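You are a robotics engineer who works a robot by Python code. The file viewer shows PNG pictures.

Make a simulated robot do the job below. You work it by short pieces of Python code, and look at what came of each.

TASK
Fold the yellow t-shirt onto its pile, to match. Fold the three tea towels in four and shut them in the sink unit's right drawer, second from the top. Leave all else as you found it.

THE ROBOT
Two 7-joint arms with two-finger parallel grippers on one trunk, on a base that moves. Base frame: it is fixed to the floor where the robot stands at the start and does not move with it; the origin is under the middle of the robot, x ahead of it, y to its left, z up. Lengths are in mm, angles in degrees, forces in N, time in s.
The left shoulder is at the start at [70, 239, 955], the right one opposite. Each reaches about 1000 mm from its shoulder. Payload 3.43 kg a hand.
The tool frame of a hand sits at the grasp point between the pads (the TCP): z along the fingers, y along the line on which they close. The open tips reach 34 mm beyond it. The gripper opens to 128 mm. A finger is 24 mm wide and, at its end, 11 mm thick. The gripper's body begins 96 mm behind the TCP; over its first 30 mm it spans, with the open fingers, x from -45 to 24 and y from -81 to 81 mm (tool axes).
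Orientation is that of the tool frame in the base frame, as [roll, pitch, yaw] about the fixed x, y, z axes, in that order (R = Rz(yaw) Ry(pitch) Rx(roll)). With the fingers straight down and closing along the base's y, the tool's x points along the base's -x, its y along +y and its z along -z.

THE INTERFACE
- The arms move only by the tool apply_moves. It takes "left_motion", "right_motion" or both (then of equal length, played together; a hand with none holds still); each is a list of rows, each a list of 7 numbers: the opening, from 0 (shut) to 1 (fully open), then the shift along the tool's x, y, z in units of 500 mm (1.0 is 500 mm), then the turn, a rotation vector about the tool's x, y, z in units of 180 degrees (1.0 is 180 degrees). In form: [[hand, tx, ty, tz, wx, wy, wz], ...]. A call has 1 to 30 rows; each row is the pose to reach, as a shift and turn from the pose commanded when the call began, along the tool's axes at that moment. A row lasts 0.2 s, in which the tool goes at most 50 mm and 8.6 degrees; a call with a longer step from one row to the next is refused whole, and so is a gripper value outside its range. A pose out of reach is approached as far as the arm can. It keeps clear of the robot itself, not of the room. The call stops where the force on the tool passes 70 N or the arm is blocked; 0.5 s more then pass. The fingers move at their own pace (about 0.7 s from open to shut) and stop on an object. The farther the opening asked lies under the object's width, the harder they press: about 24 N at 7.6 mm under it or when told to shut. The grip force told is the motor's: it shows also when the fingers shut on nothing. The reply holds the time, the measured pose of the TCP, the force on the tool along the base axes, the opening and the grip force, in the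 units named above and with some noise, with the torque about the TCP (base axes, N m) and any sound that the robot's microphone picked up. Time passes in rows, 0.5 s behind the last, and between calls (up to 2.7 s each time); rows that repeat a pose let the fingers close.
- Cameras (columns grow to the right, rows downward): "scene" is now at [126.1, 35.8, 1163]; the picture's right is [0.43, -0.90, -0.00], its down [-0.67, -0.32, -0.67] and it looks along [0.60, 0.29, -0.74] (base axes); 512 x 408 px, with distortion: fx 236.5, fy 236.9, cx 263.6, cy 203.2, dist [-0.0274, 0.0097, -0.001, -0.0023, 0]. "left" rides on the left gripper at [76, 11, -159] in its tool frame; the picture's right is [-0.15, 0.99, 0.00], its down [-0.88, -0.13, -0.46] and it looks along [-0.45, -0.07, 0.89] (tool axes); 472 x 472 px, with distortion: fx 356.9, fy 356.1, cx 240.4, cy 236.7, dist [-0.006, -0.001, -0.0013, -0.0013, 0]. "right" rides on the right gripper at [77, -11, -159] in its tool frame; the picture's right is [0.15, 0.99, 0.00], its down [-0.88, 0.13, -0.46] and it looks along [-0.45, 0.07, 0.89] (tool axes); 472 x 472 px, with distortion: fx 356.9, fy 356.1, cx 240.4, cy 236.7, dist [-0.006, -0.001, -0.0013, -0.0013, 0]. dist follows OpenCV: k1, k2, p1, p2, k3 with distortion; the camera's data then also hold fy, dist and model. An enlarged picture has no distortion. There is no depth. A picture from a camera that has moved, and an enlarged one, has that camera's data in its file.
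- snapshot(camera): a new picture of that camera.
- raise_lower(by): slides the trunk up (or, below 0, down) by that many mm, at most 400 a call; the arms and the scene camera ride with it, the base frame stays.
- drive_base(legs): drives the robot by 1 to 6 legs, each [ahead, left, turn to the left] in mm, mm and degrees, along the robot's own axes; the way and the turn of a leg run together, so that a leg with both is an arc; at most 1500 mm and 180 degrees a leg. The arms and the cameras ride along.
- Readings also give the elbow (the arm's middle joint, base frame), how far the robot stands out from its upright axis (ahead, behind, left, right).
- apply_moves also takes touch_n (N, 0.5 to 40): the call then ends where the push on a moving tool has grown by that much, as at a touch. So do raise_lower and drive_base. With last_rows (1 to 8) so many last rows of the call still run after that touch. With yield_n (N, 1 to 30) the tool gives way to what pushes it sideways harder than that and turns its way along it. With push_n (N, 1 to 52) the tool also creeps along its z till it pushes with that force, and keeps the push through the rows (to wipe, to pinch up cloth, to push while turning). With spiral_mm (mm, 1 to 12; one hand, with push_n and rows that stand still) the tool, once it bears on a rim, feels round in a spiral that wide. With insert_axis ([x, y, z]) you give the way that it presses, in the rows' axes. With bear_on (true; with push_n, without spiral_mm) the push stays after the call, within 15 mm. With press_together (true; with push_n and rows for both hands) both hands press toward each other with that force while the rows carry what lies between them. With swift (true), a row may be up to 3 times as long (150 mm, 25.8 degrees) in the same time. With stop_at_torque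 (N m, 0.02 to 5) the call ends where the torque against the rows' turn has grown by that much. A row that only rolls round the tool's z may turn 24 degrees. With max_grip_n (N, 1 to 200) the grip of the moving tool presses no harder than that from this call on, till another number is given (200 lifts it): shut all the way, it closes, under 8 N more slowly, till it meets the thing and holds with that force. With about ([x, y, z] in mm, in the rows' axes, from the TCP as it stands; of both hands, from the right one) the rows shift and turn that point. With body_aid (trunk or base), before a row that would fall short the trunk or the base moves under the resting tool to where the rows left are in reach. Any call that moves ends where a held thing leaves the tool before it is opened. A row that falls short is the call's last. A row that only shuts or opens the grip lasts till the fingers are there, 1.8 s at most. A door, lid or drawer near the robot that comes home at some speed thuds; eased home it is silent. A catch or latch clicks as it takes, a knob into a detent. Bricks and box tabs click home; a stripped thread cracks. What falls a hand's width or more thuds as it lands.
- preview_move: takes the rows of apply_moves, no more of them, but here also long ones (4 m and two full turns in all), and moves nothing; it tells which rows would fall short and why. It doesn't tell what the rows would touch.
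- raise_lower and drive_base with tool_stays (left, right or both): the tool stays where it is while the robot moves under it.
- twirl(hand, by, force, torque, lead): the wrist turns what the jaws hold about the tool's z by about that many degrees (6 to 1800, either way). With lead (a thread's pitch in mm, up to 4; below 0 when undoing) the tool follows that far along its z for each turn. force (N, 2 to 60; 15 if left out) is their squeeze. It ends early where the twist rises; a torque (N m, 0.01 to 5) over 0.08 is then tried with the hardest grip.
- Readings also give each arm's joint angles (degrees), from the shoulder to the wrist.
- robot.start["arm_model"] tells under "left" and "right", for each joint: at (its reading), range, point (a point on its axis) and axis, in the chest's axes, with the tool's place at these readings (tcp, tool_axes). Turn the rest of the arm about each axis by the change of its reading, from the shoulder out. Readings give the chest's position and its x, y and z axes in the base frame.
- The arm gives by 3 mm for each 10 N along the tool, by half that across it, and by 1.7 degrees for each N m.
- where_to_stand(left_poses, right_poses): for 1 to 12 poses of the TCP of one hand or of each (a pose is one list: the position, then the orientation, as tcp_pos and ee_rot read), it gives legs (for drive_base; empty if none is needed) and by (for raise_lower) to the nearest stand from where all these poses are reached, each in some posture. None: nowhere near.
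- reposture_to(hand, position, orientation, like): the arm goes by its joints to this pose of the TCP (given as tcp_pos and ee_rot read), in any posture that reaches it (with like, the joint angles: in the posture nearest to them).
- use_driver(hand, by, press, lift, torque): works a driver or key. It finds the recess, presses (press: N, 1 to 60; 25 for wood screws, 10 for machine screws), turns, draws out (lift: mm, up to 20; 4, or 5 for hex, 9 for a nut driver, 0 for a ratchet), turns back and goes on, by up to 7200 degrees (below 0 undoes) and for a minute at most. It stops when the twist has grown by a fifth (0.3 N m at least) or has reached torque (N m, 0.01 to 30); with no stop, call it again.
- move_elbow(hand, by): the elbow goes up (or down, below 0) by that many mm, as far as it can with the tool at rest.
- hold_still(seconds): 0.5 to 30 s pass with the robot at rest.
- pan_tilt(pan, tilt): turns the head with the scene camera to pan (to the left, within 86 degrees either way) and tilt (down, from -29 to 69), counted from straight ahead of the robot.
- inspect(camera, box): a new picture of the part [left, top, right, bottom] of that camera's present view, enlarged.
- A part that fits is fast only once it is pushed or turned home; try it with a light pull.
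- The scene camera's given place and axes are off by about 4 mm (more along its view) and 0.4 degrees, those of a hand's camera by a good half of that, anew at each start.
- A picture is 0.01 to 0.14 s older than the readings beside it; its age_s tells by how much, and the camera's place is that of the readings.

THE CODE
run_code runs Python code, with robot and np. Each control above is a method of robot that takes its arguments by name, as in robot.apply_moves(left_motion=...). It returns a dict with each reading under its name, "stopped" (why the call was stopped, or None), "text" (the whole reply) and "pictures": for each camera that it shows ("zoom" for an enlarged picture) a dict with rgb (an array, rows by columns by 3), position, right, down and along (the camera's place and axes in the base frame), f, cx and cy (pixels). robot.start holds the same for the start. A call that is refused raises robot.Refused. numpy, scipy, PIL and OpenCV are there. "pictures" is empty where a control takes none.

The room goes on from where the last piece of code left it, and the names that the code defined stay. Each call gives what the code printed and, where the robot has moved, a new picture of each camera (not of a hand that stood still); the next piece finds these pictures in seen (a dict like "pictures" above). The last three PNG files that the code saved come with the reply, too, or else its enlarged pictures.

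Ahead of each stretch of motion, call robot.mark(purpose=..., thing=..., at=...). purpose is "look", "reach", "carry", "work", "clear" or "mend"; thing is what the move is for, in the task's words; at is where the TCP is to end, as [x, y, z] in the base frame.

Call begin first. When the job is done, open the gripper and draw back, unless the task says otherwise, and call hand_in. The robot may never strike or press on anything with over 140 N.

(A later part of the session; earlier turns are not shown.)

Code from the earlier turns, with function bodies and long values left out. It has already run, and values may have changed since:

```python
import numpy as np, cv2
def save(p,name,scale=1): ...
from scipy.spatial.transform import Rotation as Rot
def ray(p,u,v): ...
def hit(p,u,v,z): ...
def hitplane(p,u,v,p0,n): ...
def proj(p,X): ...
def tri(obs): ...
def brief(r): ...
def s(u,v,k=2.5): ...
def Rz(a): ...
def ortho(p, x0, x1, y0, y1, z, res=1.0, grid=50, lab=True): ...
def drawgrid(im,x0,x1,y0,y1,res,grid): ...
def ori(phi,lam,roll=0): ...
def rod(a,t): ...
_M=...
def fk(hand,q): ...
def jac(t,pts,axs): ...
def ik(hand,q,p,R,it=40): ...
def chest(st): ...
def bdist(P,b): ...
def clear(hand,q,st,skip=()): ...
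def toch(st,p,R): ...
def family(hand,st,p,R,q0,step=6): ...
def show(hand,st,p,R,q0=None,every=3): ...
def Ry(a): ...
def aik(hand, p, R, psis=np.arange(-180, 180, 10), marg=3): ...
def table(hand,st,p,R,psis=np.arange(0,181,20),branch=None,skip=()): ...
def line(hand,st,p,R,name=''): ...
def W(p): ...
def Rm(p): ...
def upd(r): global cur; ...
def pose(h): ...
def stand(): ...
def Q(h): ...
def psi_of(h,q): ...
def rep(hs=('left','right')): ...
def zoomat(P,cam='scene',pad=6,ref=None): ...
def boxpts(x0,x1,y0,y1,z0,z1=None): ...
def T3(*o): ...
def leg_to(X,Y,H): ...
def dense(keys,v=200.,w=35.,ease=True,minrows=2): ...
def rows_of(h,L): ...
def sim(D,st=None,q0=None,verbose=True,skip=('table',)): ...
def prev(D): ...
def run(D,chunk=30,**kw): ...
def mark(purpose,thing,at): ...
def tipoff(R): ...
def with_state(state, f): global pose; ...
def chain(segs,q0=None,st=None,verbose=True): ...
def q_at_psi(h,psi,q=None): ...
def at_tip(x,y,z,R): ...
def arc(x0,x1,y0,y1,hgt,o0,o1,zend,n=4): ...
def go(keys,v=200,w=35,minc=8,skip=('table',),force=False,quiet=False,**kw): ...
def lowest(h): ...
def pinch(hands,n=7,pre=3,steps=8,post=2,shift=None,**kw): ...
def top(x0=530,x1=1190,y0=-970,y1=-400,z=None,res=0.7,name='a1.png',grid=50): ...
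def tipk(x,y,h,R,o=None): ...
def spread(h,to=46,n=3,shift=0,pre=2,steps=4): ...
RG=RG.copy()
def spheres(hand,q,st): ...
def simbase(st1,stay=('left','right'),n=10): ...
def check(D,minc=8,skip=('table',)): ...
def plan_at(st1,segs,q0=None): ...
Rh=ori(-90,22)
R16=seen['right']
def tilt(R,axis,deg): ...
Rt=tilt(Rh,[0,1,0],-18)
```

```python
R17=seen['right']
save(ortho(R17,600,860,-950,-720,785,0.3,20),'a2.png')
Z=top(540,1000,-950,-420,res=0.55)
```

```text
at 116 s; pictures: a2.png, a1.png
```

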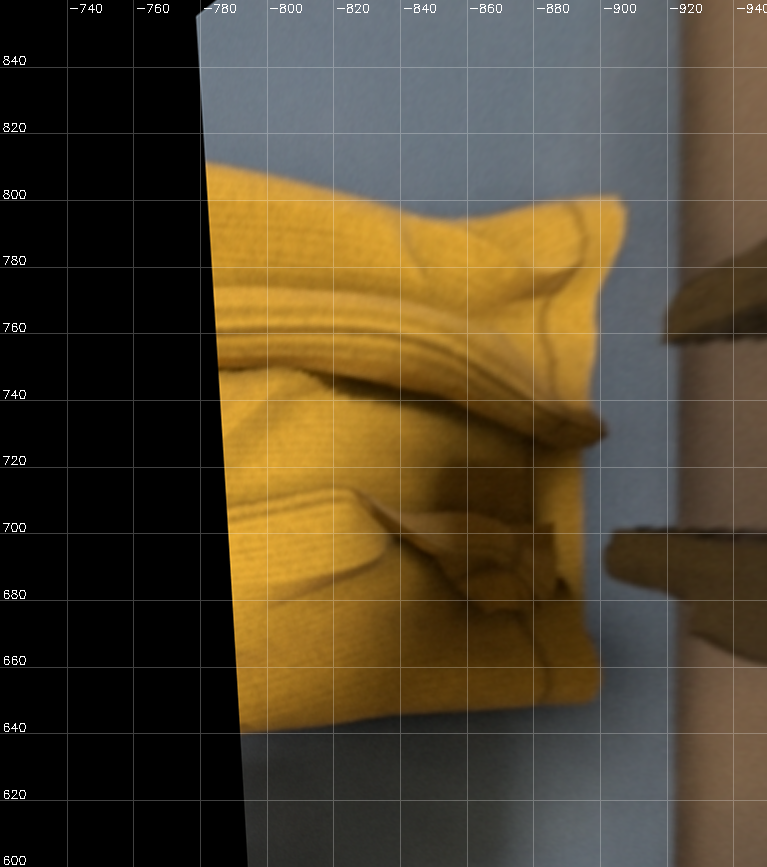

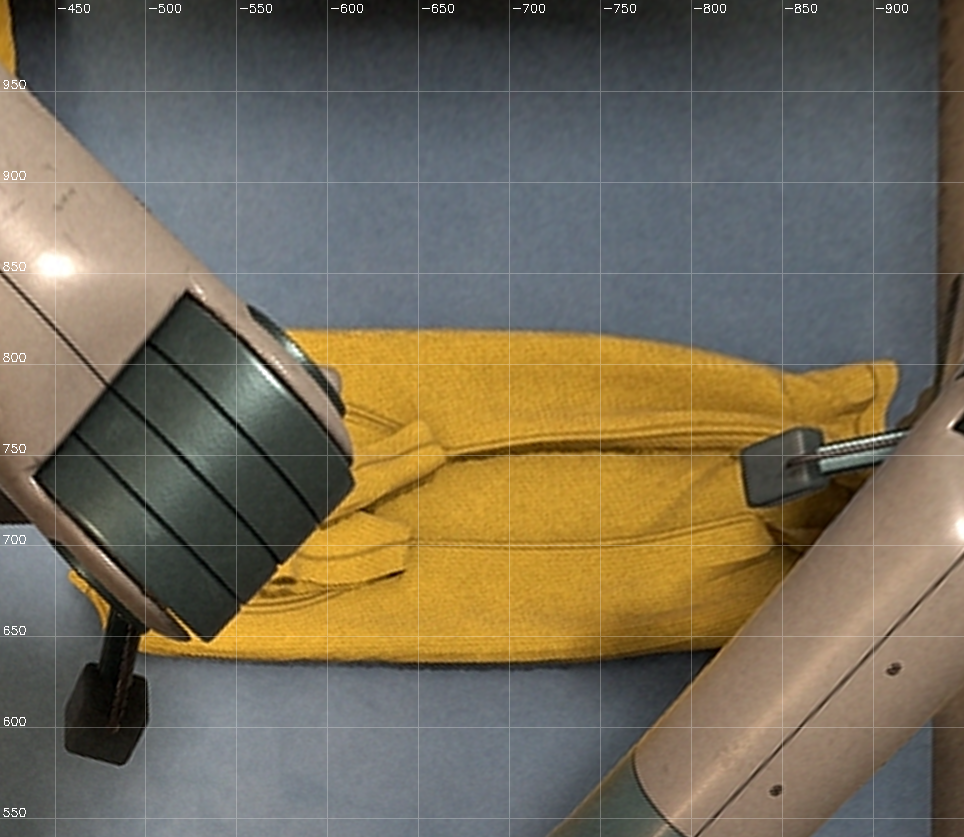

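```python
Rh=ori(-90,14)
b1={'right':[tipk(716,-884,28,Rh,46)],'left':[tipk(600,-170,250,ori(5,20),40)]}
b2={'right':[tipk(716,-884,6,Rh,0)]}
def hf(t1=25,H=150):
    return {'right':[tipk(718,-862,70,tilt(ori(-88,18),[0,1,0],-t1*0.4)),tipk(722,-780,H*0.92,tilt(ori(-85,22),[0,1,0],-t1)),tipk(726,-680,H,tilt(ori(-85,26),[0,1,0],-t1)),tipk(730,-585,H*0.75,tilt(ori(-85,28),[0,1,0],-t1*0.8)),tipk(733,-540,40,tilt(ori(-88,30),[0,1,0],-t1*0.3))]}
for t1 in (25,40): chain([b1,b2,hf(t1)]); print()
```

```text
left rows 11 err 167.3 clear (-7, 'kettle', 'elbow', 8) table (260, 0) psi 83..106 end 106 lim 7 q [  96.   33. -113.  132.   81.  -84.  116.]
right rows 11 err 0.1 clear (53, 'wallR', 'body', 9) table (123, 8) psi -5..-4 end -4 lim 8 q [  20.    4.   21.   95.  -16. -107.   53.]
 arms apart (133, 0)
right rows 4 err 0.1 clear (53, 'wallR', 'body', 0) table (123, 0) psi -4..-4 end -4 lim 8 q [  19.    4.   21.   93.  -16. -104.   54.]
 arms apart (319, 3)
right rows 15 err 0.1 clear (55, 'wallR', 'body', 0) table (124, 0) psi -19..-4 end -16 lim 6 q [   7.  -17.  -21.  101.  -47. -107.   87.]
 arms apart (43, 13)

left rows 11 err 167.3 clear (-7, 'kettle', 'elbow', 8) table (260, 0) psi 83..106 end 106 lim 7 q [  96.   33. -113.  132.   81.  -84.  116.]
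right rows 11 err 0.1 clear (53, 'wallR', 'body', 9) table (123, 8) psi -5..-4 end -4 lim 8 q [  20.    4.   21.   95.  -16. -107.   53.]
 arms apart (133, 0)
right rows 4 err 0.1 clear (53, 'wallR', 'body', 0) table (123, 0) psi -4..-4 end -4 lim 8 q [  19.    4.   21.   93.  -16. -104.   54.]
 arms apart (319, 3)
right rows 17 err 0.1 clear (54, 'wallR', 'body', 0) table (124, 0) psi -21..-4 end -17 lim 7 q [   4.  -16.  -22.  103.  -47. -103.   89.]
 arms apart (47, 15)
at 116 s; pictures: none, as the robot has not moved
```

```python
b1={'right':[tipk(716,-884,28,Rh,46)],'left':[tipk(600,-190,230,ori(5,15),40)]}
for st1 in [(165,-350,-8,1346),(165,-380,-3,1400)]:
    plan_at(st1,[b1,b2,hf(20)]); print()
```

```text
left psi 90 [  74.    3. -108.  122.   44. -104.  131.] err 0.0 first (43, 'shelf', 'elbow') min (43, 'shelf', 'elbow') last (127, 'shelf', 'elbow') elbow [ 670. -187. 1220.]
right psi -5 [  9.  -1.  22. 115. -14. -96.  56.] err 0.0 first (86, 'wallR', 'body') min (81, 'wallR', 'body') last (81, 'wallR', 'body') elbow [ 296. -617.  929.]
{'left': array([ 596., -453.,  958.]), 'right': array([ 621., -862.,  878.])}
left rows 10 err 62.1 clear (67, 'kettle', 'elbow', 4) table (262, 0) psi 90..111 end 111 lim 9 q [ 101.   42. -121.  135.   71.  -73.  109.]
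right rows 10 err 0.1 clear (53, 'wallR', 'body', 8) table (155, 9) psi -7..-5 end -7 lim 13 q [  29.    3.   19.   81.  -19. -102.   58.]
 arms apart (134, 0)
right rows 4 err 0.1 clear (53, 'wallR', 'body', 0) table (133, 3) psi -7..-7 end -7 lim 13 q [ 28.   3.  19.  78. -19. -99.  59.]
 arms apart (319, 3)
right rows 15 err 0.1 clear (55, 'wallR', 'body', 0) table (139, 0) psi -16..-7 end -9 lim 6 q [  20.  -17.  -20.   83.  -41. -106.   93.]
 arms apart (95, 12)

left psi 90 [  74.    3. -108.  122.   44. -104.  131.] err 0.0 first (46, 'shelf', 'elbow') min (46, 'shelf', 'elbow') last (157, 'shelf', 'elbow') elbow [ 654. -173. 1274.]
right psi -5 [  9.  -1.  22. 115. -14. -96.  56.] err 0.0 first (86, 'wallR', 'body') min (84, 'wallR', 'body') last (85, 'wallR', 'body') elbow [ 319. -634.  983.]
{'left': array([ 603., -445., 1012.]), 'right': array([ 664., -850.,  932.])}
left rows 9 err 23.5 clear (108, 'kettle', 'elbow', 3) table (315, 0) psi 90..106 end 106 lim 6 q [  88.   44. -117.  138.   55.  -77.  109.]
right rows 9 err 0.1 clear (53, 'wallR', 'body', 8) table (155, 8) psi -7..-5 end -7 lim 17 q [ 23.   3.  23.  81. -19. -97.  61.]
 arms apart (136, 0)
right rows 4 err 0.1 clear (53, 'wallR', 'body', 0) table (133, 3) psi -7..-7 end -7 lim 18 q [ 23.   3.  23.  77. -19. -94.  62.]
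 arms apart (319, 3)
right rows 15 err 0.1 clear (55, 'wallR', 'body', 0) table (139, 0) psi -18..-7 end -13 lim 6 q [  18.  -17.  -15.   78.  -42. -100.   99.]
 arms apart (119, 12)
at 116 s; pictures: none, as the robot has not moved
```

```python
b1={'right':[tipk(716,-884,28,Rh,46)],'left':[tipk(625,-250,130,ori(5,10),40)]}
st1=(165,-375,-3,1400)
q=plan_at(st1,[b1,b2,hf(20)])
mark('reach','the yellow t-shirt',b1['right'][-1][0])
r=upd(robot.drive_base(legs=[leg_to(*st1[:3])])); r=upd(robot.raise_lower(by=54))
r=go(b1)
R18=robot.snapshot(camera='right')['pictures']['right']; save(ortho(R18,600,860,-950,-720,785,0.3,20),'a2.png')
Z=top(540,1000,-950,-420,res=0.55)
```

```text
left psi 90 [  74.    3. -108.  122.   44. -104.  131.] err 0.0 first (46, 'shelf', 'elbow') min (46, 'shelf', 'elbow') last (157, 'shelf', 'elbow') elbow [ 654. -168. 1274.]
right psi -5 [  9.  -1.  22. 115. -14. -96.  56.] err 0.0 first (86, 'wallR', 'body') min (86, 'wallR', 'body') last (90, 'wallR', 'body') elbow [ 319. -629.  983.]
{'left': array([ 603., -440., 1012.]), 'right': array([ 664., -845.,  932.])}
left rows 8 err 0.1 clear (96, 'kettle', 'elbow', 3) table (260, 7) psi 90..100 end 100 lim 13 q [  74.   35. -113.  125.   50.  -76.  108.]
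right rows 8 err 0.1 clear (53, 'wallR', 'body', 7) table (155, 7) psi -7..-5 end -7 lim 17 q [ 24.   4.  23.  80. -18. -97.  61.]
 arms apart (135, 0)
right rows 4 err 0.1 clear (53, 'wallR', 'body', 0) table (133, 3) psi -7..-7 end -7 lim 19 q [ 23.   4.  23.  77. -18. -93.  62.]
 arms apart (306, 0)
right rows 15 err 0.1 clear (55, 'wallR', 'body', 0) table (139, 0) psi -18..-7 end -13 lim 6 q [  17.  -17.  -14.   79.  -43. -100.   98.]
 arms apart (43, 13)
left rows 8 err 0.1 clear (94, 'kettle', 'elbow', 3) table (260, 7) psi 90..101 end 101 lim 13 q [  74.   36. -113.  126.   50.  -76.  108.]
right rows 8 err 0.1 clear (53, 'wallR', 'body', 7) table (155, 7) psi -7..-5 end -7 lim 17 q [ 23.   4.  23.  81. -19. -97.  61.]
 arms apart (136, 0)
  >> ["left joints allow a turn about the tool's z of: [300.0, -110.0]", "right joints allow a turn about the tool's z of: [140.0, -290.0]", 'stops so far: 1']
t 122.3 stopped None stand [ 170.1 -377.6   -3.  1399.5]
 r p [ 716.8 -877.   839.4] z [-0.0, -0.24, -0.97] y [1.0, -0.0, 0.0] F [ 1.5 -1.6  0.1] w 44.9 g 0.0
    q [ 23.   4.  23.  82. -19. -97.  60.] psi -7 clear (51, 'wallR', 'body')
 l p [ 619.3 -250.   942.3] z [0.17, 0.02, -0.98] y [-0.09, 1.0, -0.0] F [-0.1  0.1  0.1] w 39.7 g 0.2
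    q [  74.   36. -112.  126.   49.  -77.  109.] psi 100 clear (119, 'kettle', 'elbow')
at 122 s; pictures: scene, right, left, a2.png, a1.png
```

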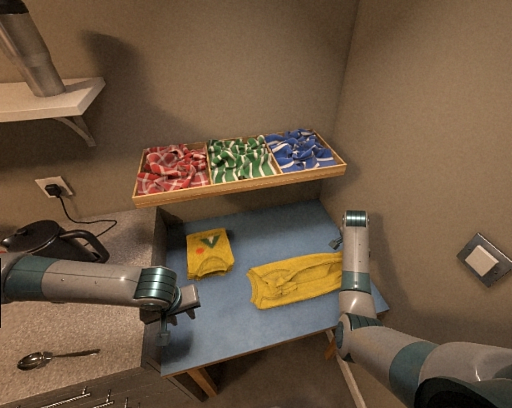

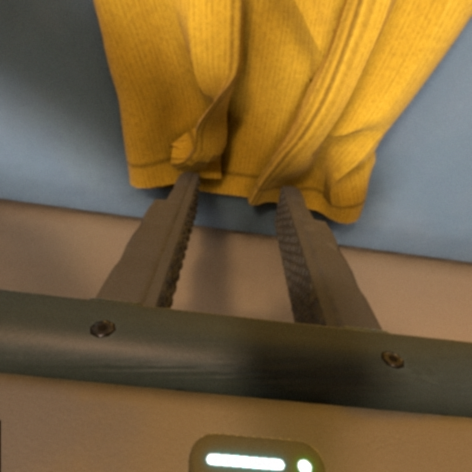

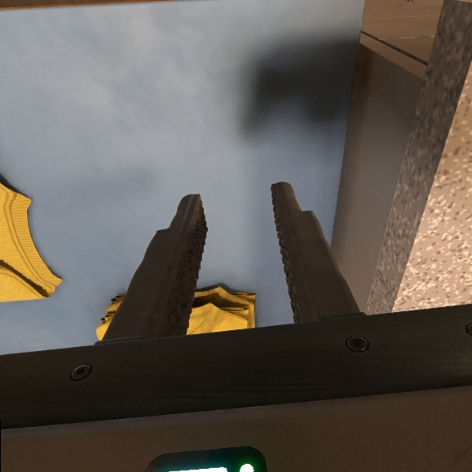

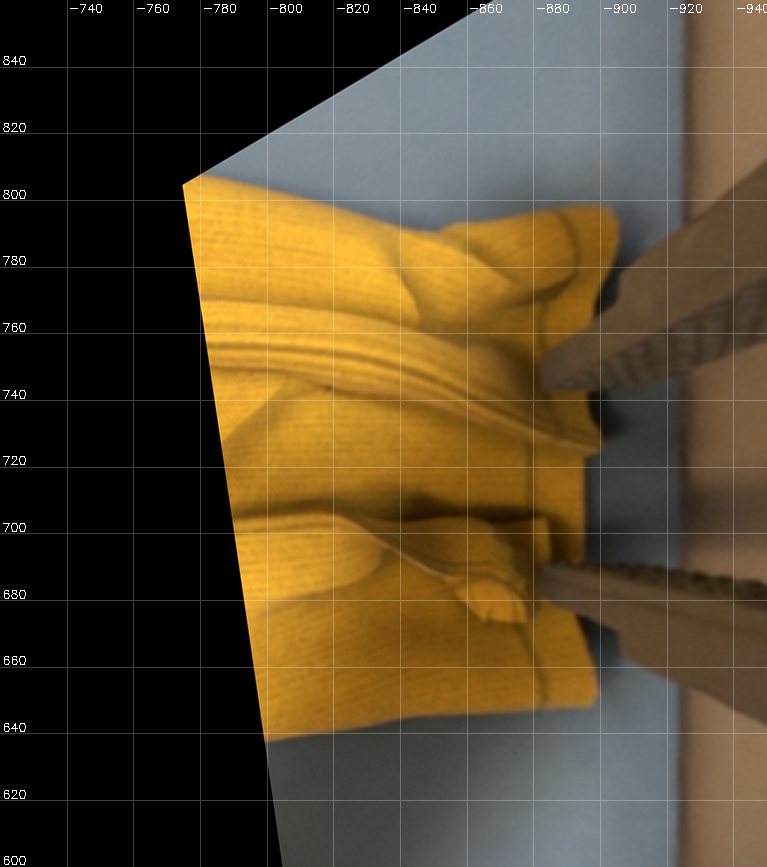

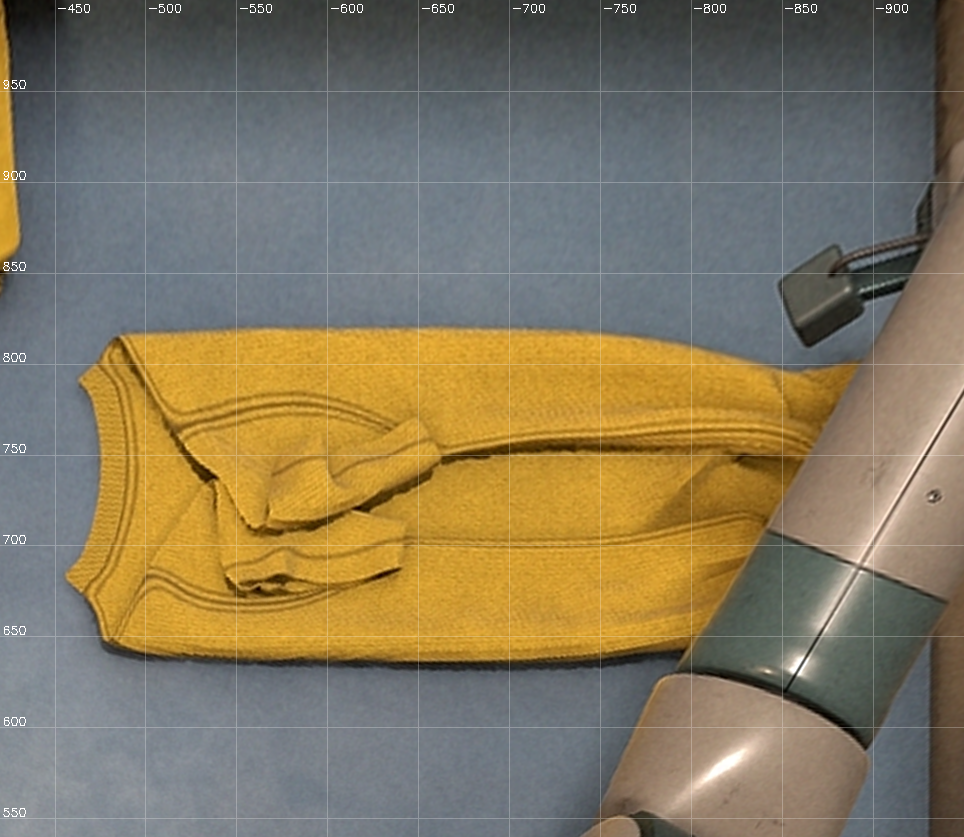

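```python
mark('work','the yellow t-shirt',tipk(716,-885,8,Rh)[0])
r=go({'right':[tipk(716,-885,10,Rh,45)]},v=60,quiet=True)
r=pinch(('right',),pre=4,steps=4,post=1)
```

```text
>> ["right joints allow a turn about the tool's z of: [140.0, -290.0]", 'stops so far: 1']
['stops so far: 1']
t 131.0 stopped None stand [ 168.9 -376.5   -3.  1399.5]
 r p [ 715.8 -877.3  820.2] z [-0.0, -0.24, -0.97] y [1.0, -0.0, -0.0] F [ 0.7 -0.9  7.6] w 3.8 g 8.3
    q [ 23.   4.  24.  79. -18. -94.  61.] psi -7 clear (51, 'wallR', 'body')
[array([ 715.7, -875.8,  784.8])]
at 131 s; pictures: scene, right
```

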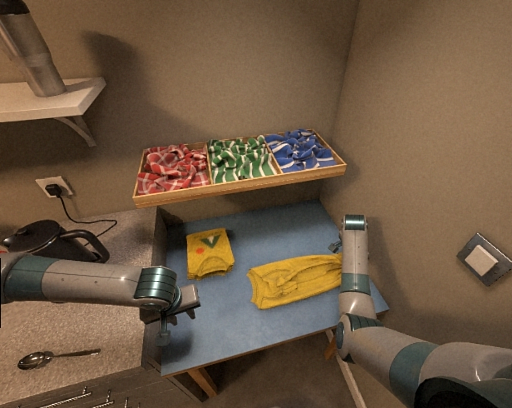

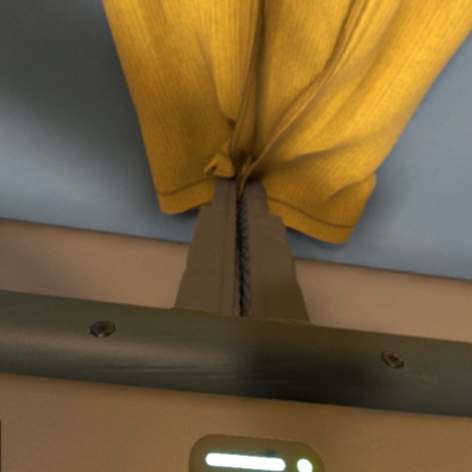

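```python
k=hf(20,155); k['right'][-1]=tipk(733,-555,48,tilt(ori(-88,30),[0,1,0],-6))
mark('work','the yellow t-shirt',k['right'][-1][0])
r=go(k,v=140,w=30)
Z=top(540,1000,-950,-420,res=0.55); save(Z,'a2.png',2)
```

```text
right rows 19 err 0.1 clear (53, 'wallR', 'body', 0) table (141, 0) psi -19..-7 end -14 lim 6 q [  16.  -17.  -13.   82.  -44. -100.   95.]
 arms apart (56, 16)
  >> ["right joints allow a turn about the tool's z of: [0.0, -340.0]", 'stops so far: 1']
t 136.2 stopped None stand [ 169.9 -376.1   -3.  1400. ]
 r p [ 728.1 -538.4  852.3] z [0.11, -0.5, -0.86] y [0.99, 0.04, 0.11] F [ 1.2 -1.9  0.1] w 3.6 g 7.9
    q [  19.   -8.  -26.   83.  -30. -107.  105.] psi 2 clear (130, 'shelf', 'wrist')
at 136 s; pictures: scene, right, a1.png, a2.png
```

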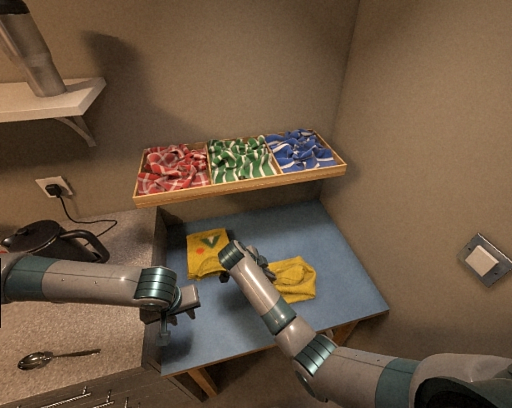

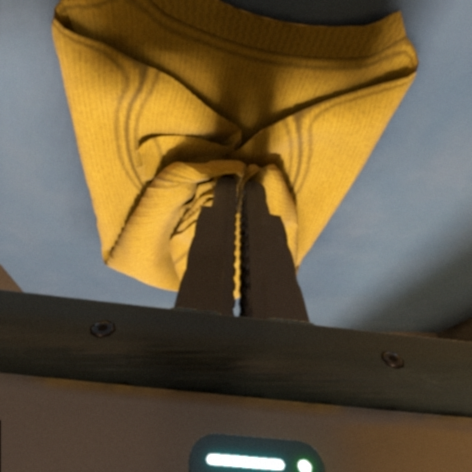

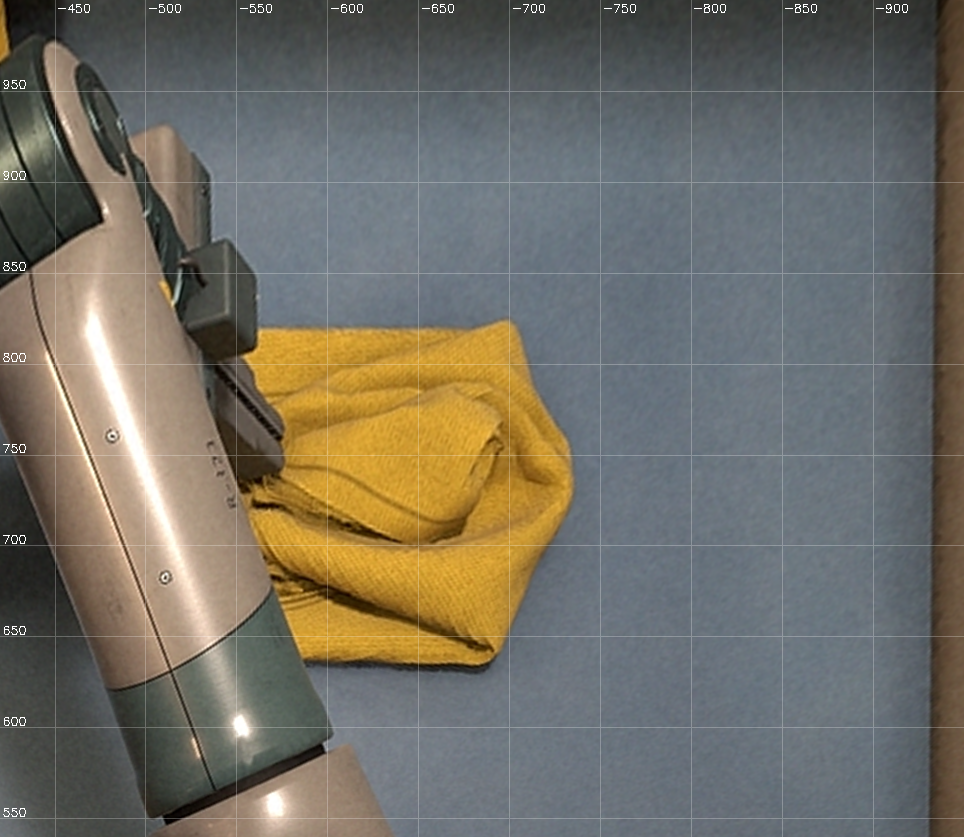

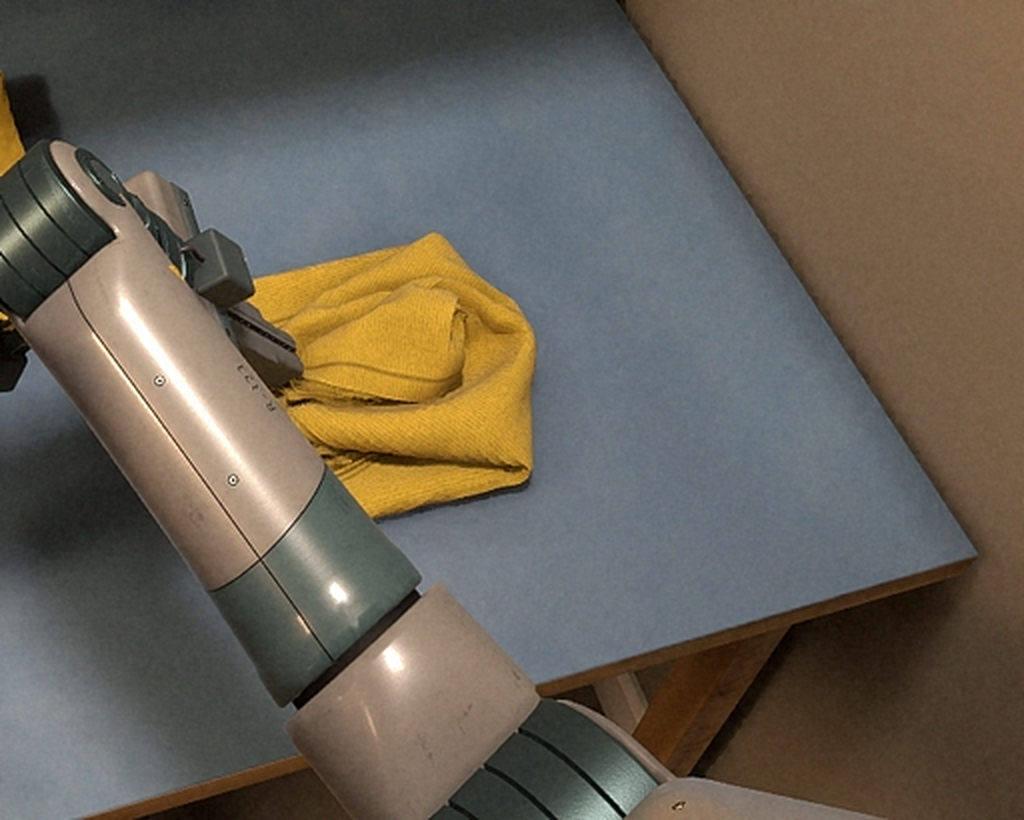

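```python
for h in _M: _M[h]['rg']=RG+np.array([[6,-6],[11,-6],[6,-6],[4,-2],[6,-6],[5,-5],[4,-4]])
back={'right':[tipk(728,-600,140,tilt(ori(-85,22),[0,1,0],-25)),tipk(724,-690,205,tilt(ori(-85,15),[0,1,0],-40)),tipk(720,-800,165,tilt(ori(-85,12),[0,1,0],-32)),tipk(718,-870,85,tilt(ori(-88,14),[0,1,0],-15))]}
back2={'right':[tipk(717,-896,22,ori(-90,16))]}
chain([back,back2])
```

```text
right rows 14 err 0.1 clear (55, 'wallR', 'elbow', 12) table (154, 0) psi 2..29 end 29 lim 7 q [ 11.  25.  -1. 101.  12. -95.  89.]
 arms apart (56, 0)
right rows 5 err 0.1 clear (46, 'wallR', 'body', 4) table (148, 4) psi 29..30 end 30 lim 18 q [ 20.  24.  -7.  80.   9. -97.  87.]
 arms apart (319, 4)
at 136 s; pictures: none, as the robot has not moved
```

```python
mark('mend','the yellow t-shirt',tipk(717,-896,22,ori(-90,16))[0])
r=go({'right':back['right'][:2]},v=140,w=30)
Z=zoomat(boxpts(620,830,-780,-440,780,1000)); save(Z,'a1.png',2)
```

```text
right rows 11 err 0.1 clear (132, 'shelf', 'wrist', 0) table (152, 0) psi 2..15 end 15 lim 8 q [  5.  11. -12. 129. -11. -95.  98.]
 arms apart (56, 0)
  >> ["right joints allow a turn about the tool's z of: [50.0, -360.0]", 'stops so far: 1']
t 138.8 stopped None stand [ 169.2 -377.2   -3.  1399.8]
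 r p [ 703.1 -681.7 1007.7] z [0.64, -0.26, -0.73] y [0.76, 0.09, 0.64] F [ 1.6 -1.8  0.5] w 3.6 g 8.4
    q [  5.  11. -12. 130. -11. -95.  98.] psi 14 clear (161, 'wallR', 'elbow')
at 139 s; pictures: scene, right, a1.png
```

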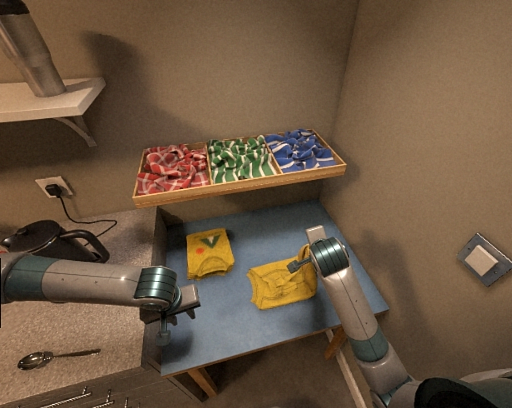

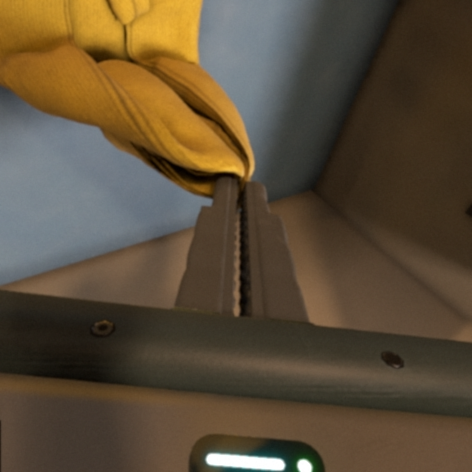

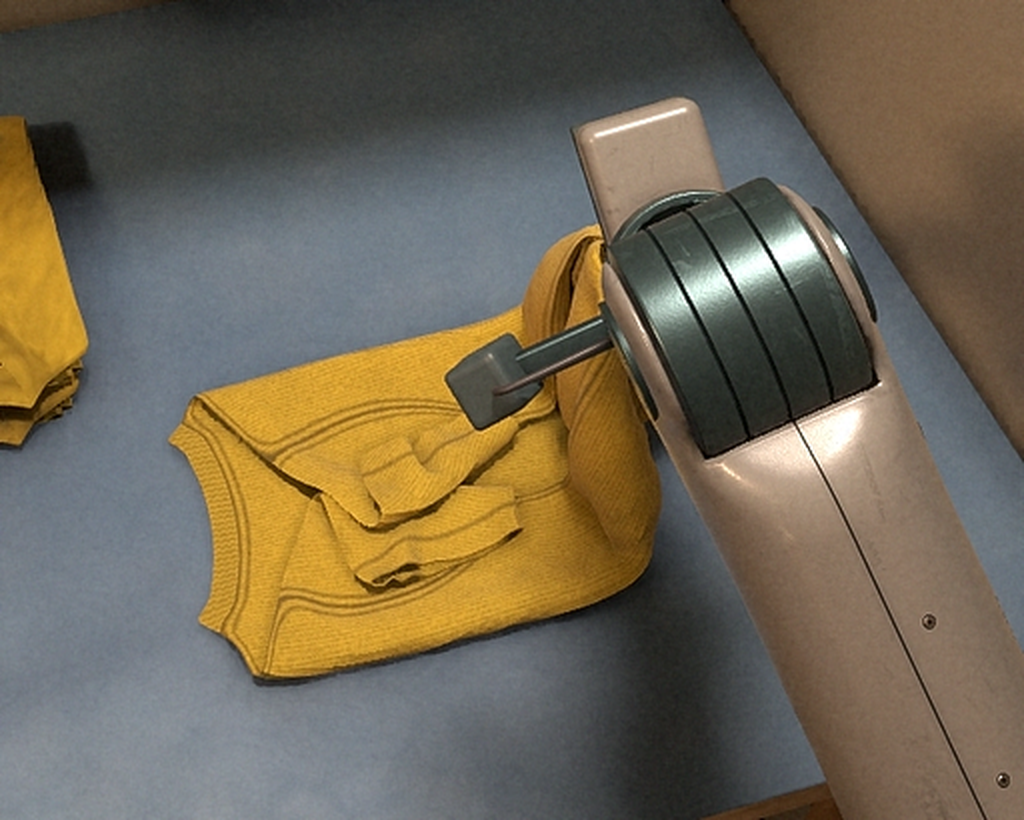

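```python
r=go({'right':back['right'][2:]+back2['right']},v=130,w=30)
Z=top(540,1000,-950,-420,res=0.55)
```

```text
right rows 14 err 0.1 clear (46, 'wallR', 'body', 13) table (148, 13) psi 15..29 end 29 lim 15 q [ 20.  24.  -6.  80.   8. -97.  86.]
 arms apart (218, 0)
  >> ["right joints allow a turn about the tool's z of: [140.0, -300.0]", 'stops so far: 1']
t 142.6 stopped None stand [ 169.8 -378.1   -3.  1399.7]
 r p [ 716.5 -886.5  832. ] z [0.01, -0.27, -0.96] y [1.0, 0.0, 0.01] F [ 1.7 -1.9  0.8] w 3.6 g 8.0
    q [ 19.  23.  -5.  81.   8. -97.  86.] psi 28 clear (45, 'wallR', 'body')
at 143 s; pictures: scene, right, a1.png
```

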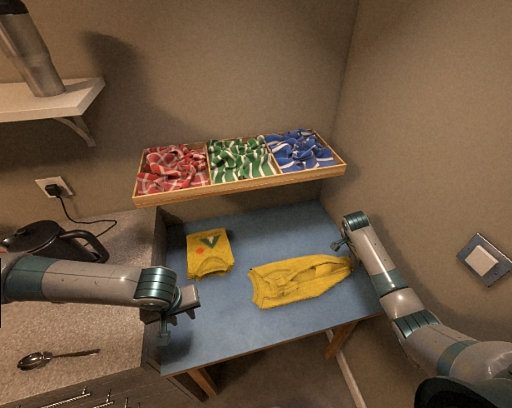

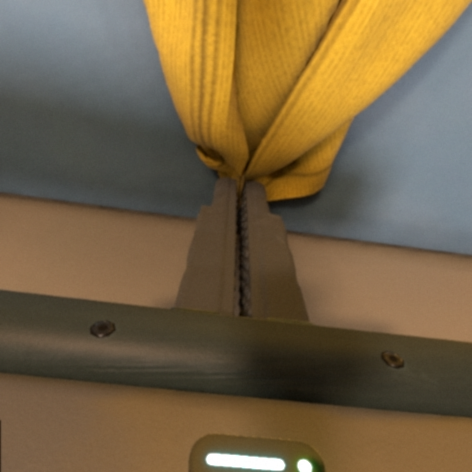

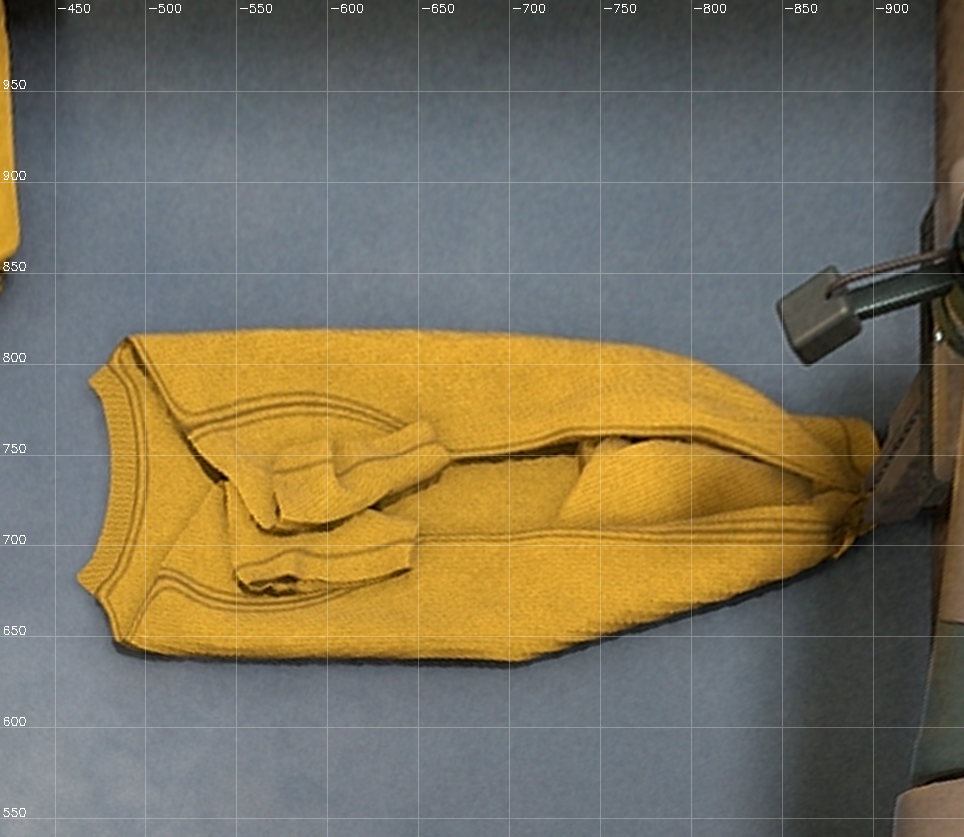

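```python
def rotplan(lean=32,phi0=28):
    KL=[];KR=[]
    c0=np.array([735,-503.]); h0=np.array([717,-896.]); Ln=np.linalg.norm(c0-h0); a0=np.degrees(np.arctan2(*(c0-h0)[::-1]))
    for a,c in [(70,(738,-700)),(45,(755,-690)),(20,(772,-660)),(0,(783,-635))]:
        d=np.array([np.cos(np.radians(a)),np.sin(np.radians(a))]); cc=np.array(c)+d*Ln/2; hh=np.array(c)-d*Ln/2
        RLl=ori(phi0+a-a0,lean); KL.append((at_tip(*cc,781,RLl),RLl,0))
        u=(a0-a)/a0; Rr=ori(-90,16*(1-u)); Rr=Rz(np.radians((a-a0)*0.5))@Rr
        KR.append(tipk(*hh,22+10*min(1,2*u),Rr))
    RLl=ori(phi0,lean)
    return {'left':[(at_tip(700,-400,880,ori(15,25)),ori(15,25),10),(at_tip(*c0,790,RLl),RLl,0)]},{'left':KL,'right':KR}
for st1 in [(170,-440,-12,1350),(190,-420,-18,1330),(170,-400,-20,1330)]:
    print(st1); q0=simbase(st1,stay=('right',))
    c0,Rc0=chest(stand()); c1,Rc1=chest(st1)
    state={'left':(c1+Rc1@Rc0.T@(pose('left')[0]-c0),Rc1@Rc0.T@pose('left')[1],40)}
    with_state(state,lambda:chain(list(rotplan()),q0,st1))
```

```text
(170, -440, -12, 1350)
left psi 100 [  74.   36. -112.  126.   49.  -77.  109.] err 0.0 first (111, 'kettle', 'elbow') min (69, 'kettle', 'elbow') last (71, 'kettle', 'elbow') elbow [ 673.  -73. 1240.]
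right psi 21 [  27.   13.  -15.   83.    3. -106.   87.] err 0.0 first (46, 'wallR', 'body') min (39, 'wallR', 'elbow') last (39, 'wallR', 'elbow') elbow [ 383. -822.  993.]
left rows 10 err 0.1 clear (71, 'kettle', 'elbow', 0) table (120, 9) psi 91..100 end 91 lim 18 q [  64.   10. -109.   93.   39.  -92.  136.]
 arms apart (130, 9)
left rows 15 err 2.7 clear (37, 'shelf', 'fore', 12) table (111, 13) psi 91..116 end 92 lim 10 q [ 64.  -7. -98.  12. 112. -37. -42.]
right rows 15 err 44.4 clear (-83, 'wallR', 'elbow', 6) table (137, 14) psi 21..53 end 24 lim 7 q [  13.   14.  -34.  111.   22. -107.  160.]
 arms apart (128, 1)
(190, -420, -18, 1330)
left psi 100 [  74.   36. -112.  126.   49.  -77.  109.] err 0.0 first (105, 'kettle', 'elbow') min (46, 'kettle', 'elbow') last (60, 'khandle', 'elbow') elbow [ 728. -108. 1220.]
right psi 21 [  30.   11.  -19.   83.    3. -107.   85.] err 0.0 first (46, 'wallR', 'body') min (46, 'wallR', 'body') last (46, 'wallR', 'body') elbow [ 386. -810.  981.]
left rows 11 err 0.1 clear (60, 'khandle', 'elbow', 0) table (120, 10) psi 91..100 end 91 lim 14 q [  65.   14. -109.   99.   41.  -97.  143.]
 arms apart (130, 10)
left rows 15 err 0.1 clear (7, 'shelf', 'fore', 12) table (111, 14) psi 91..123 end 113 lim 19 q [  73.    9. -117.   46.  103.  -25.   -7.]
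right rows 15 err 50.6 clear (-86, 'wallR', 'elbow', 6) table (134, 14) psi 20..56 end 28 lim 7 q [  16.   15.  -39.  113.   26. -108.  160.]
 arms apart (128, 1)
(170, -400, -20, 1330)
left psi 100 [  74.   36. -112.  126.   49.  -77.  109.] err 0.0 first (105, 'kettle', 'elbow') min (49, 'kettle', 'elbow') last (65, 'kettle', 'elbow') elbow [ 719. -107. 1220.]
right psi 20 [  35.    9.  -20.   75.    3. -104.   83.] err 0.0 first (46, 'wallR', 'body') min (46, 'wallR', 'body') last (46, 'wallR', 'body') elbow [ 383. -794. 1000.]
left rows 11 err 0.1 clear (64, 'kettle', 'elbow', 0) table (120, 10) psi 92..100 end 92 lim 16 q [  66.   14. -108.   96.   42.  -95.  141.]
 arms apart (127, 10)
left rows 15 err 0.1 clear (19, 'shelf', 'fore', 12) table (111, 14) psi 93..118 end 106 lim 21 q [  70.    8. -109.   37.  104.  -30.  -15.]
right rows 15 err 38.6 clear (-56, 'wallR', 'elbow', 7) table (143, 14) psi 19..55 end 32 lim 7 q [  23.   16.  -43.  108.   30. -108.  161.]
 arms apart (128, 1)
at 143 s; pictures: none, as the robot has not moved
```

```python
def rotplan(lean=38,phi0=35,tl=30,yf=0.5,cen=[(70,(738,-700)),(45,(755,-685)),(20,(772,-650)),(0,(783,-620))]):
    KL=[];KR=[]
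    c0=np.array([735,-503.]); h0=np.array([717,-896.]); Ln=np.linalg.norm(c0-h0); a0=np.degrees(np.arctan2(*(c0-h0)[::-1]))
    for a,c in cen:
        d=np.array([np.cos(np.radians(a)),np.sin(np.radians(a))]); cc=np.array(c)+d*Ln/2; hh=np.array(c)-d*Ln/2
        RLl=ori(phi0+(a-a0)*0.9,lean); KL.append((at_tip(*cc,781,RLl),RLl,0))
        u=(a0-a)/a0; Rr=ori(-90,16*(1-u)); Rr=tilt(Rz(np.radians((a-a0)*yf))@Rr,[0,1,0],-tl*min(1,2*u))
        KR.append(tipk(*hh,22+8*min(1,2*u),Rr))
    RLl=ori(phi0,lean)
    return {'left':[(at_tip(700,-400,880,ori(15,25)),ori(15,25),10),(at_tip(*c0,790,RLl),RLl,0)]},{'left':KL,'right':KR}
for st1,tl,yf in [((160,-400,-15,1340),30,0.5),((160,-400,-15,1340),22,0.6),((150,-390,-20,1330),25,0.6)]:
    print(st1,tl,yf); q0=simbase(st1,stay=('right',))
    c0,Rc0=chest(stand()); c1,Rc1=chest(st1)
    state={'left':(c1+Rc1@Rc0.T@(pose('left')[0]-c0),Rc1@Rc0.T@pose('left')[1],40)}
    with_state(state,lambda:chain(list(rotplan(tl=tl,yf=yf)),q0,st1))
```

```text
(160, -400, -15, 1340) 30 0.5
left psi 100 [  74.   36. -112.  126.   49.  -77.  109.] err 0.0 first (110, 'kettle', 'elbow') min (52, 'kettle', 'elbow') last (52, 'kettle', 'elbow') elbow [ 681.  -60. 1230.]
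right psi 22 [  32.   13.  -16.   76.    4. -103.   84.] err 0.0 first (46, 'wallR', 'body') min (46, 'wallR', 'body') last (46, 'wallR', 'body') elbow [ 383. -798. 1003.]
left rows 11 err 0.1 clear (52, 'kettle', 'elbow', 0) table (102, 10) psi 90..100 end 90 lim 16 q [  64.    4. -109.   84.   41.  -99.  142.]
 arms apart (102, 10)
left rows 14 err 0.1 clear (55, 'shelf', 'fore', 12) table (93, 13) psi 91..119 end 116 lim 18 q [  71.    1. -122.   38.   87.  -18.   23.]
right rows 14 err 0.1 clear (40, 'wallR', 'body', 2) table (126, 6) psi -17..21 end -17 lim 12 q [-10. -10. -10. 125.  -7. -87. 123.]
 arms apart (98, 2)
(160, -400, -15, 1340) 22 0.6
left psi 100 [  74.   36. -112.  126.   49.  -77.  109.] err 0.0 first (110, 'kettle', 'elbow') min (52, 'kettle', 'elbow') last (52, 'kettle', 'elbow') elbow [ 681.  -60. 1230.]
right psi 22 [  32.   13.  -16.   76.    4. -103.   84.] err 0.0 first (46, 'wallR', 'body') min (46, 'wallR', 'body') last (46, 'wallR', 'body') elbow [ 383. -798. 1003.]
left rows 11 err 0.1 clear (52, 'kettle', 'elbow', 0) table (102, 10) psi 90..100 end 90 lim 16 q [  64.    4. -109.   84.   41.  -99.  142.]
 arms apart (102, 10)
left rows 14 err 0.1 clear (55, 'shelf', 'fore', 12) table (93, 13) psi 91..119 end 116 lim 18 q [  71.    1. -122.   38.   87.  -18.   23.]
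right rows 14 err 0.1 clear (39, 'wallR', 'body', 2) table (138, 6) psi -14..21 end -14 lim 10 q [ -5. -10. -12. 123.  -8. -98. 134.]
 arms apart (99, 2)
(150, -390, -20, 1330) 25 0.6
left psi 100 [  74.   36. -112.  126.   49.  -77.  109.] err 0.0 first (107, 'kettle', 'elbow') min (54, 'kettle', 'elbow') last (64, 'kettle', 'elbow') elbow [ 699.  -97. 1220.]
right psi 20 [  38.    8.  -20.   69.    3. -101.   82.] err 0.0 first (46, 'wallR', 'body') min (46, 'wallR', 'body') last (46, 'wallR', 'body') elbow [ 382. -785. 1014.]
left rows 12 err 0.1 clear (64, 'kettle', 'elbow', 0) table (102, 11) psi 92..100 end 92 lim 15 q [  66.    8. -108.   87.   43.  -99.  145.]
 arms apart (97, 11)
left rows 14 err 0.1 clear (46, 'shelf', 'fore', 12) table (93, 13) psi 93..123 end 123 lim 17 q [  74.    7. -127.   44.   81.  -17.   36.]
right rows 14 err 0.1 clear (39, 'wallR', 'body', 2) table (134, 6) psi -12..20 end -12 lim 12 q [ -2.  -9. -16. 121.  -7. -96. 134.]
 arms apart (99, 2)
at 143 s; pictures: none, as the robot has not moved
```

```python
mark('mend','the yellow t-shirt',(724,-510,815))
r=upd(robot.drive_base(legs=[leg_to(158,-398,-15)],tool_stays='right'))
r=upd(robot.raise_lower(by=-60,tool_stays='right')); rep()
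k1,k2=rotplan(tl=25,yf=0.55)
r=go(k1)
Z=top(540,1000,-950,-420,res=0.55)
```

```text
t 146.9 stopped None stand [ 164.5 -398.   -15.5 1341.7]
 l p [ 630.5 -370.9  882.4] z [0.17, -0.02, -0.98] y [0.13, 0.99, -0.0] F [0.2 0.2 0.5] w 39.7 g 0.2
    q [  74.   36. -113.  126.   49.  -77.  109.] psi 100 clear (50, 'kettle', 'elbow')
 r p [ 714.8 -888.7  832.8] z [-0.0, -0.28, -0.96] y [1.0, -0.01, -0.0] F [ 1.8 -1.6  0.3] w 3.6 g 7.9
    q [  32.   13.  -16.   77.    3. -104.   84.] psi 21 clear (43, 'wallR', 'body')
left rows 11 err 0.1 clear (50, 'kettle', 'elbow', 0) table (102, 10) psi 90..100 end 90 lim 16 q [  64.    4. -109.   85.   41.  -99.  143.]
 arms apart (104, 10)
  >> ["left joints allow a turn about the tool's z of: [330.0, -80.0]", 'stops so far: 1']
t 150.0 stopped None stand [ 164.7 -399.4  -15.5 1340.1]
 l p [ 724.4 -511.6  822.8] z [0.51, 0.36, -0.78] y [-0.57, 0.82, 0.0] F [-0.1  1.6 -0.4] w 0.0 g 18.5
    q [  64.    4. -108.   85.   40. -100.  143.] psi 89 clear (104, 'table', 'cam')
at 150 s; pictures: scene, right, left, a1.png
```

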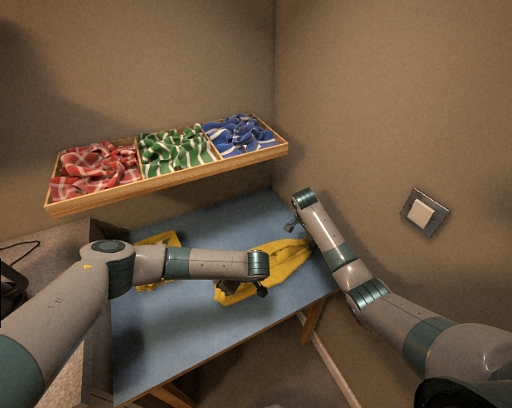

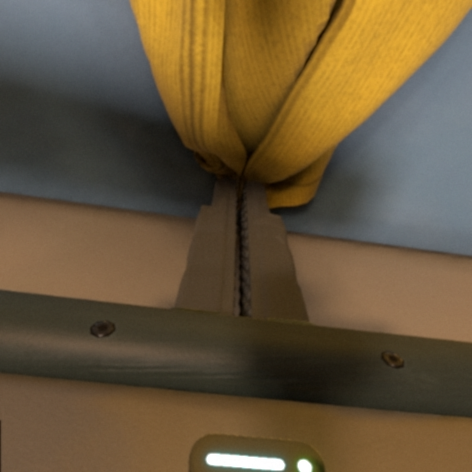

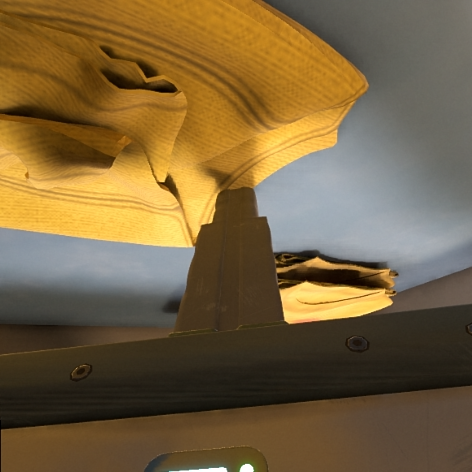

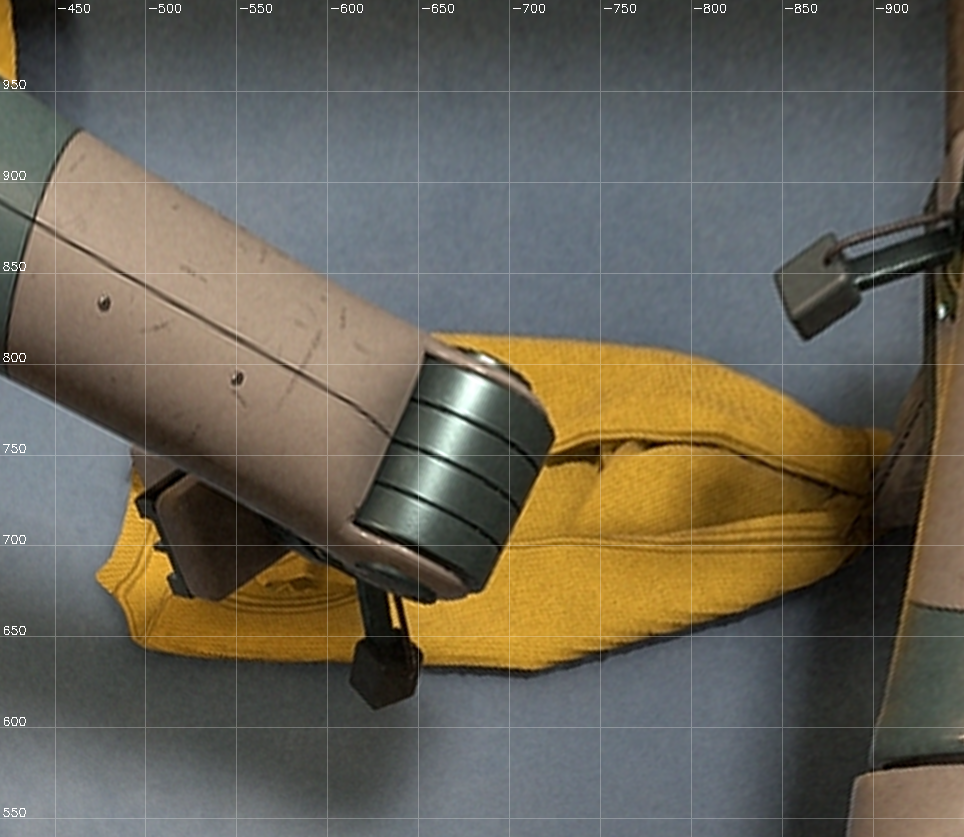

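```python
RLl=ori(35,38)
r=go({'left':[(at_tip(733,-512,786,RLl),RLl,0),(at_tip(733,-512,772,RLl),RLl,0)]},v=20,touch_n=4,quiet=True); rep(('left',)); print(lowest('left'))
```

```text
>> ["left joints allow a turn about the tool's z of: [330.0, -80.0]", 'stops so far: 1', "stopped in row 7 (left hand): the force on the tool changed by as much as was asked; the commanded pose now lies on the row's line, as far along as the tool got"]
STOPPED stopped in row 7 (left hand): the force on the tool changed by as much as was asked; the commanded pose now lies on the row's line, as far along as the tool got
t 152.0 stopped stopped in row 7 (left hand): the force on the tool changed by as much as was asked; the commanded pose now lies on the row's line, as far along as the tool got stand [ 164.6 -399.6  -15.5 1340. ]
 l p [ 722.2 -519.3  815. ] z [0.5, 0.35, -0.79] y [-0.57, 0.82, 0.0] F [0.  1.1 0.8] w 0.0 g 18.6
    q [  63.    3. -108.   84.   40. -100.  143.] psi 88 clear (99, 'table', 'cam')
[ 732.8 -511.9  782. ]
at 152 s; pictures: scene, left
```

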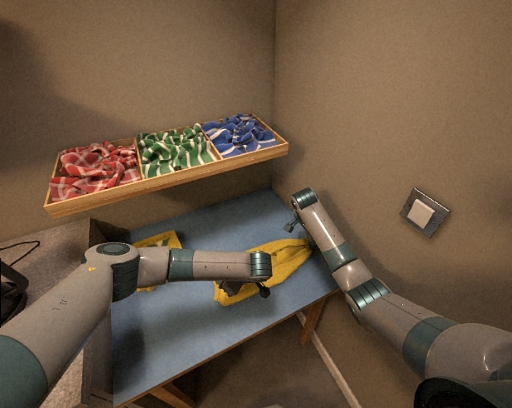

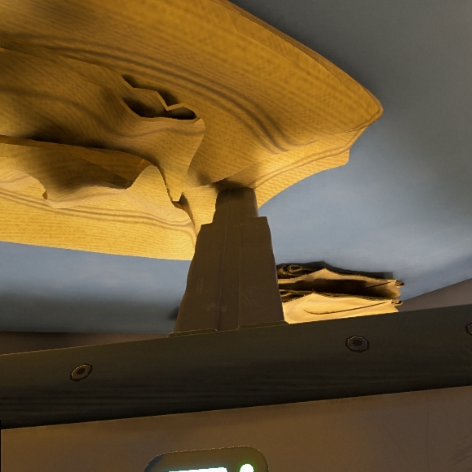

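```python
def rotplan(lean=38,phi0=35,tl=25,yf=0.55,cen=[(70,(738,-705)),(45,(755,-688)),(20,(772,-652)),(0,(783,-620))]):
    KL=[];KR=[]
    c0=np.array([733,-512.]); h0=np.array([715,-898.]); Ln=np.linalg.norm(c0-h0); a0=np.degrees(np.arctan2(*(c0-h0)[::-1]))
    for a,c in cen:
        d=np.array([np.cos(np.radians(a)),np.sin(np.radians(a))]); cc=np.array(c)+d*Ln/2; hh=np.array(c)-d*Ln/2
        RLl=ori(phi0+(a-a0)*0.95,lean); KL.append((at_tip(*cc,780,RLl),RLl,0))
        u=(a0-a)/a0; Rr=ori(-90,16*(1-u)); Rr=tilt(Rz(np.radians((a-a0)*yf))@Rr,[0,1,0],-tl*min(1,2*u))
        KR.append(tipk(*hh,22+8*min(1,2*u),Rr))
    return KL,KR
KL,KR=rotplan()
mark('mend','the yellow t-shirt',KR[-1][0])
r=go({'left':[(at_tip(733,-512,780,RLl),RLl,0)]+KL[:2],'right':[(None,None,None)]+KR[:2]},v=110,w=25)
Z=top(540,1100,-950,-400,res=0.6)
```

```text
left rows 11 err 0.1 clear (108, 'shelf', 'elbow', 9) table (88, 1) psi 89..105 end 105 lim 16 q [  70.    9. -116.   72.   34.  -60.  106.]
right rows 11 err 0.1 clear (37, 'wallR', 'body', 4) table (133, 9) psi 10..21 end 10 lim 11 q [  5.   8.  -1. 114.   6. -97. 103.]
 arms apart (89, 2)
  >> ["left joints allow a turn about the tool's z of: [300.0, -130.0]", "right joints allow a turn about the tool's z of: [50.0, -360.0]", 'stops so far: 1']
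t 154.6 stopped None stand [ 163.1 -398.5  -15.5 1339.7]
 l p [ 878.5 -549.8  814.8] z [0.61, -0.06, -0.79] y [0.09, 1.0, -0.0] F [-1.1  1.1  3.5] w 0.0 g 19.2
    q [  71.    9. -115.   73.   33.  -61.  106.] psi 104 clear (97, 'table', 'cam')
 r p [ 606.  -819.7  839.6] z [0.35, -0.13, -0.93] y [0.84, -0.39, 0.38] F [ 1.3 -2.5  0.2] w 3.6 g 8.0
    q [  6.   8.  -0. 114.   6. -98. 102.] psi 10 clear (74, 'wallR', 'body')
at 155 s; pictures: scene, right, left, a1.png
```

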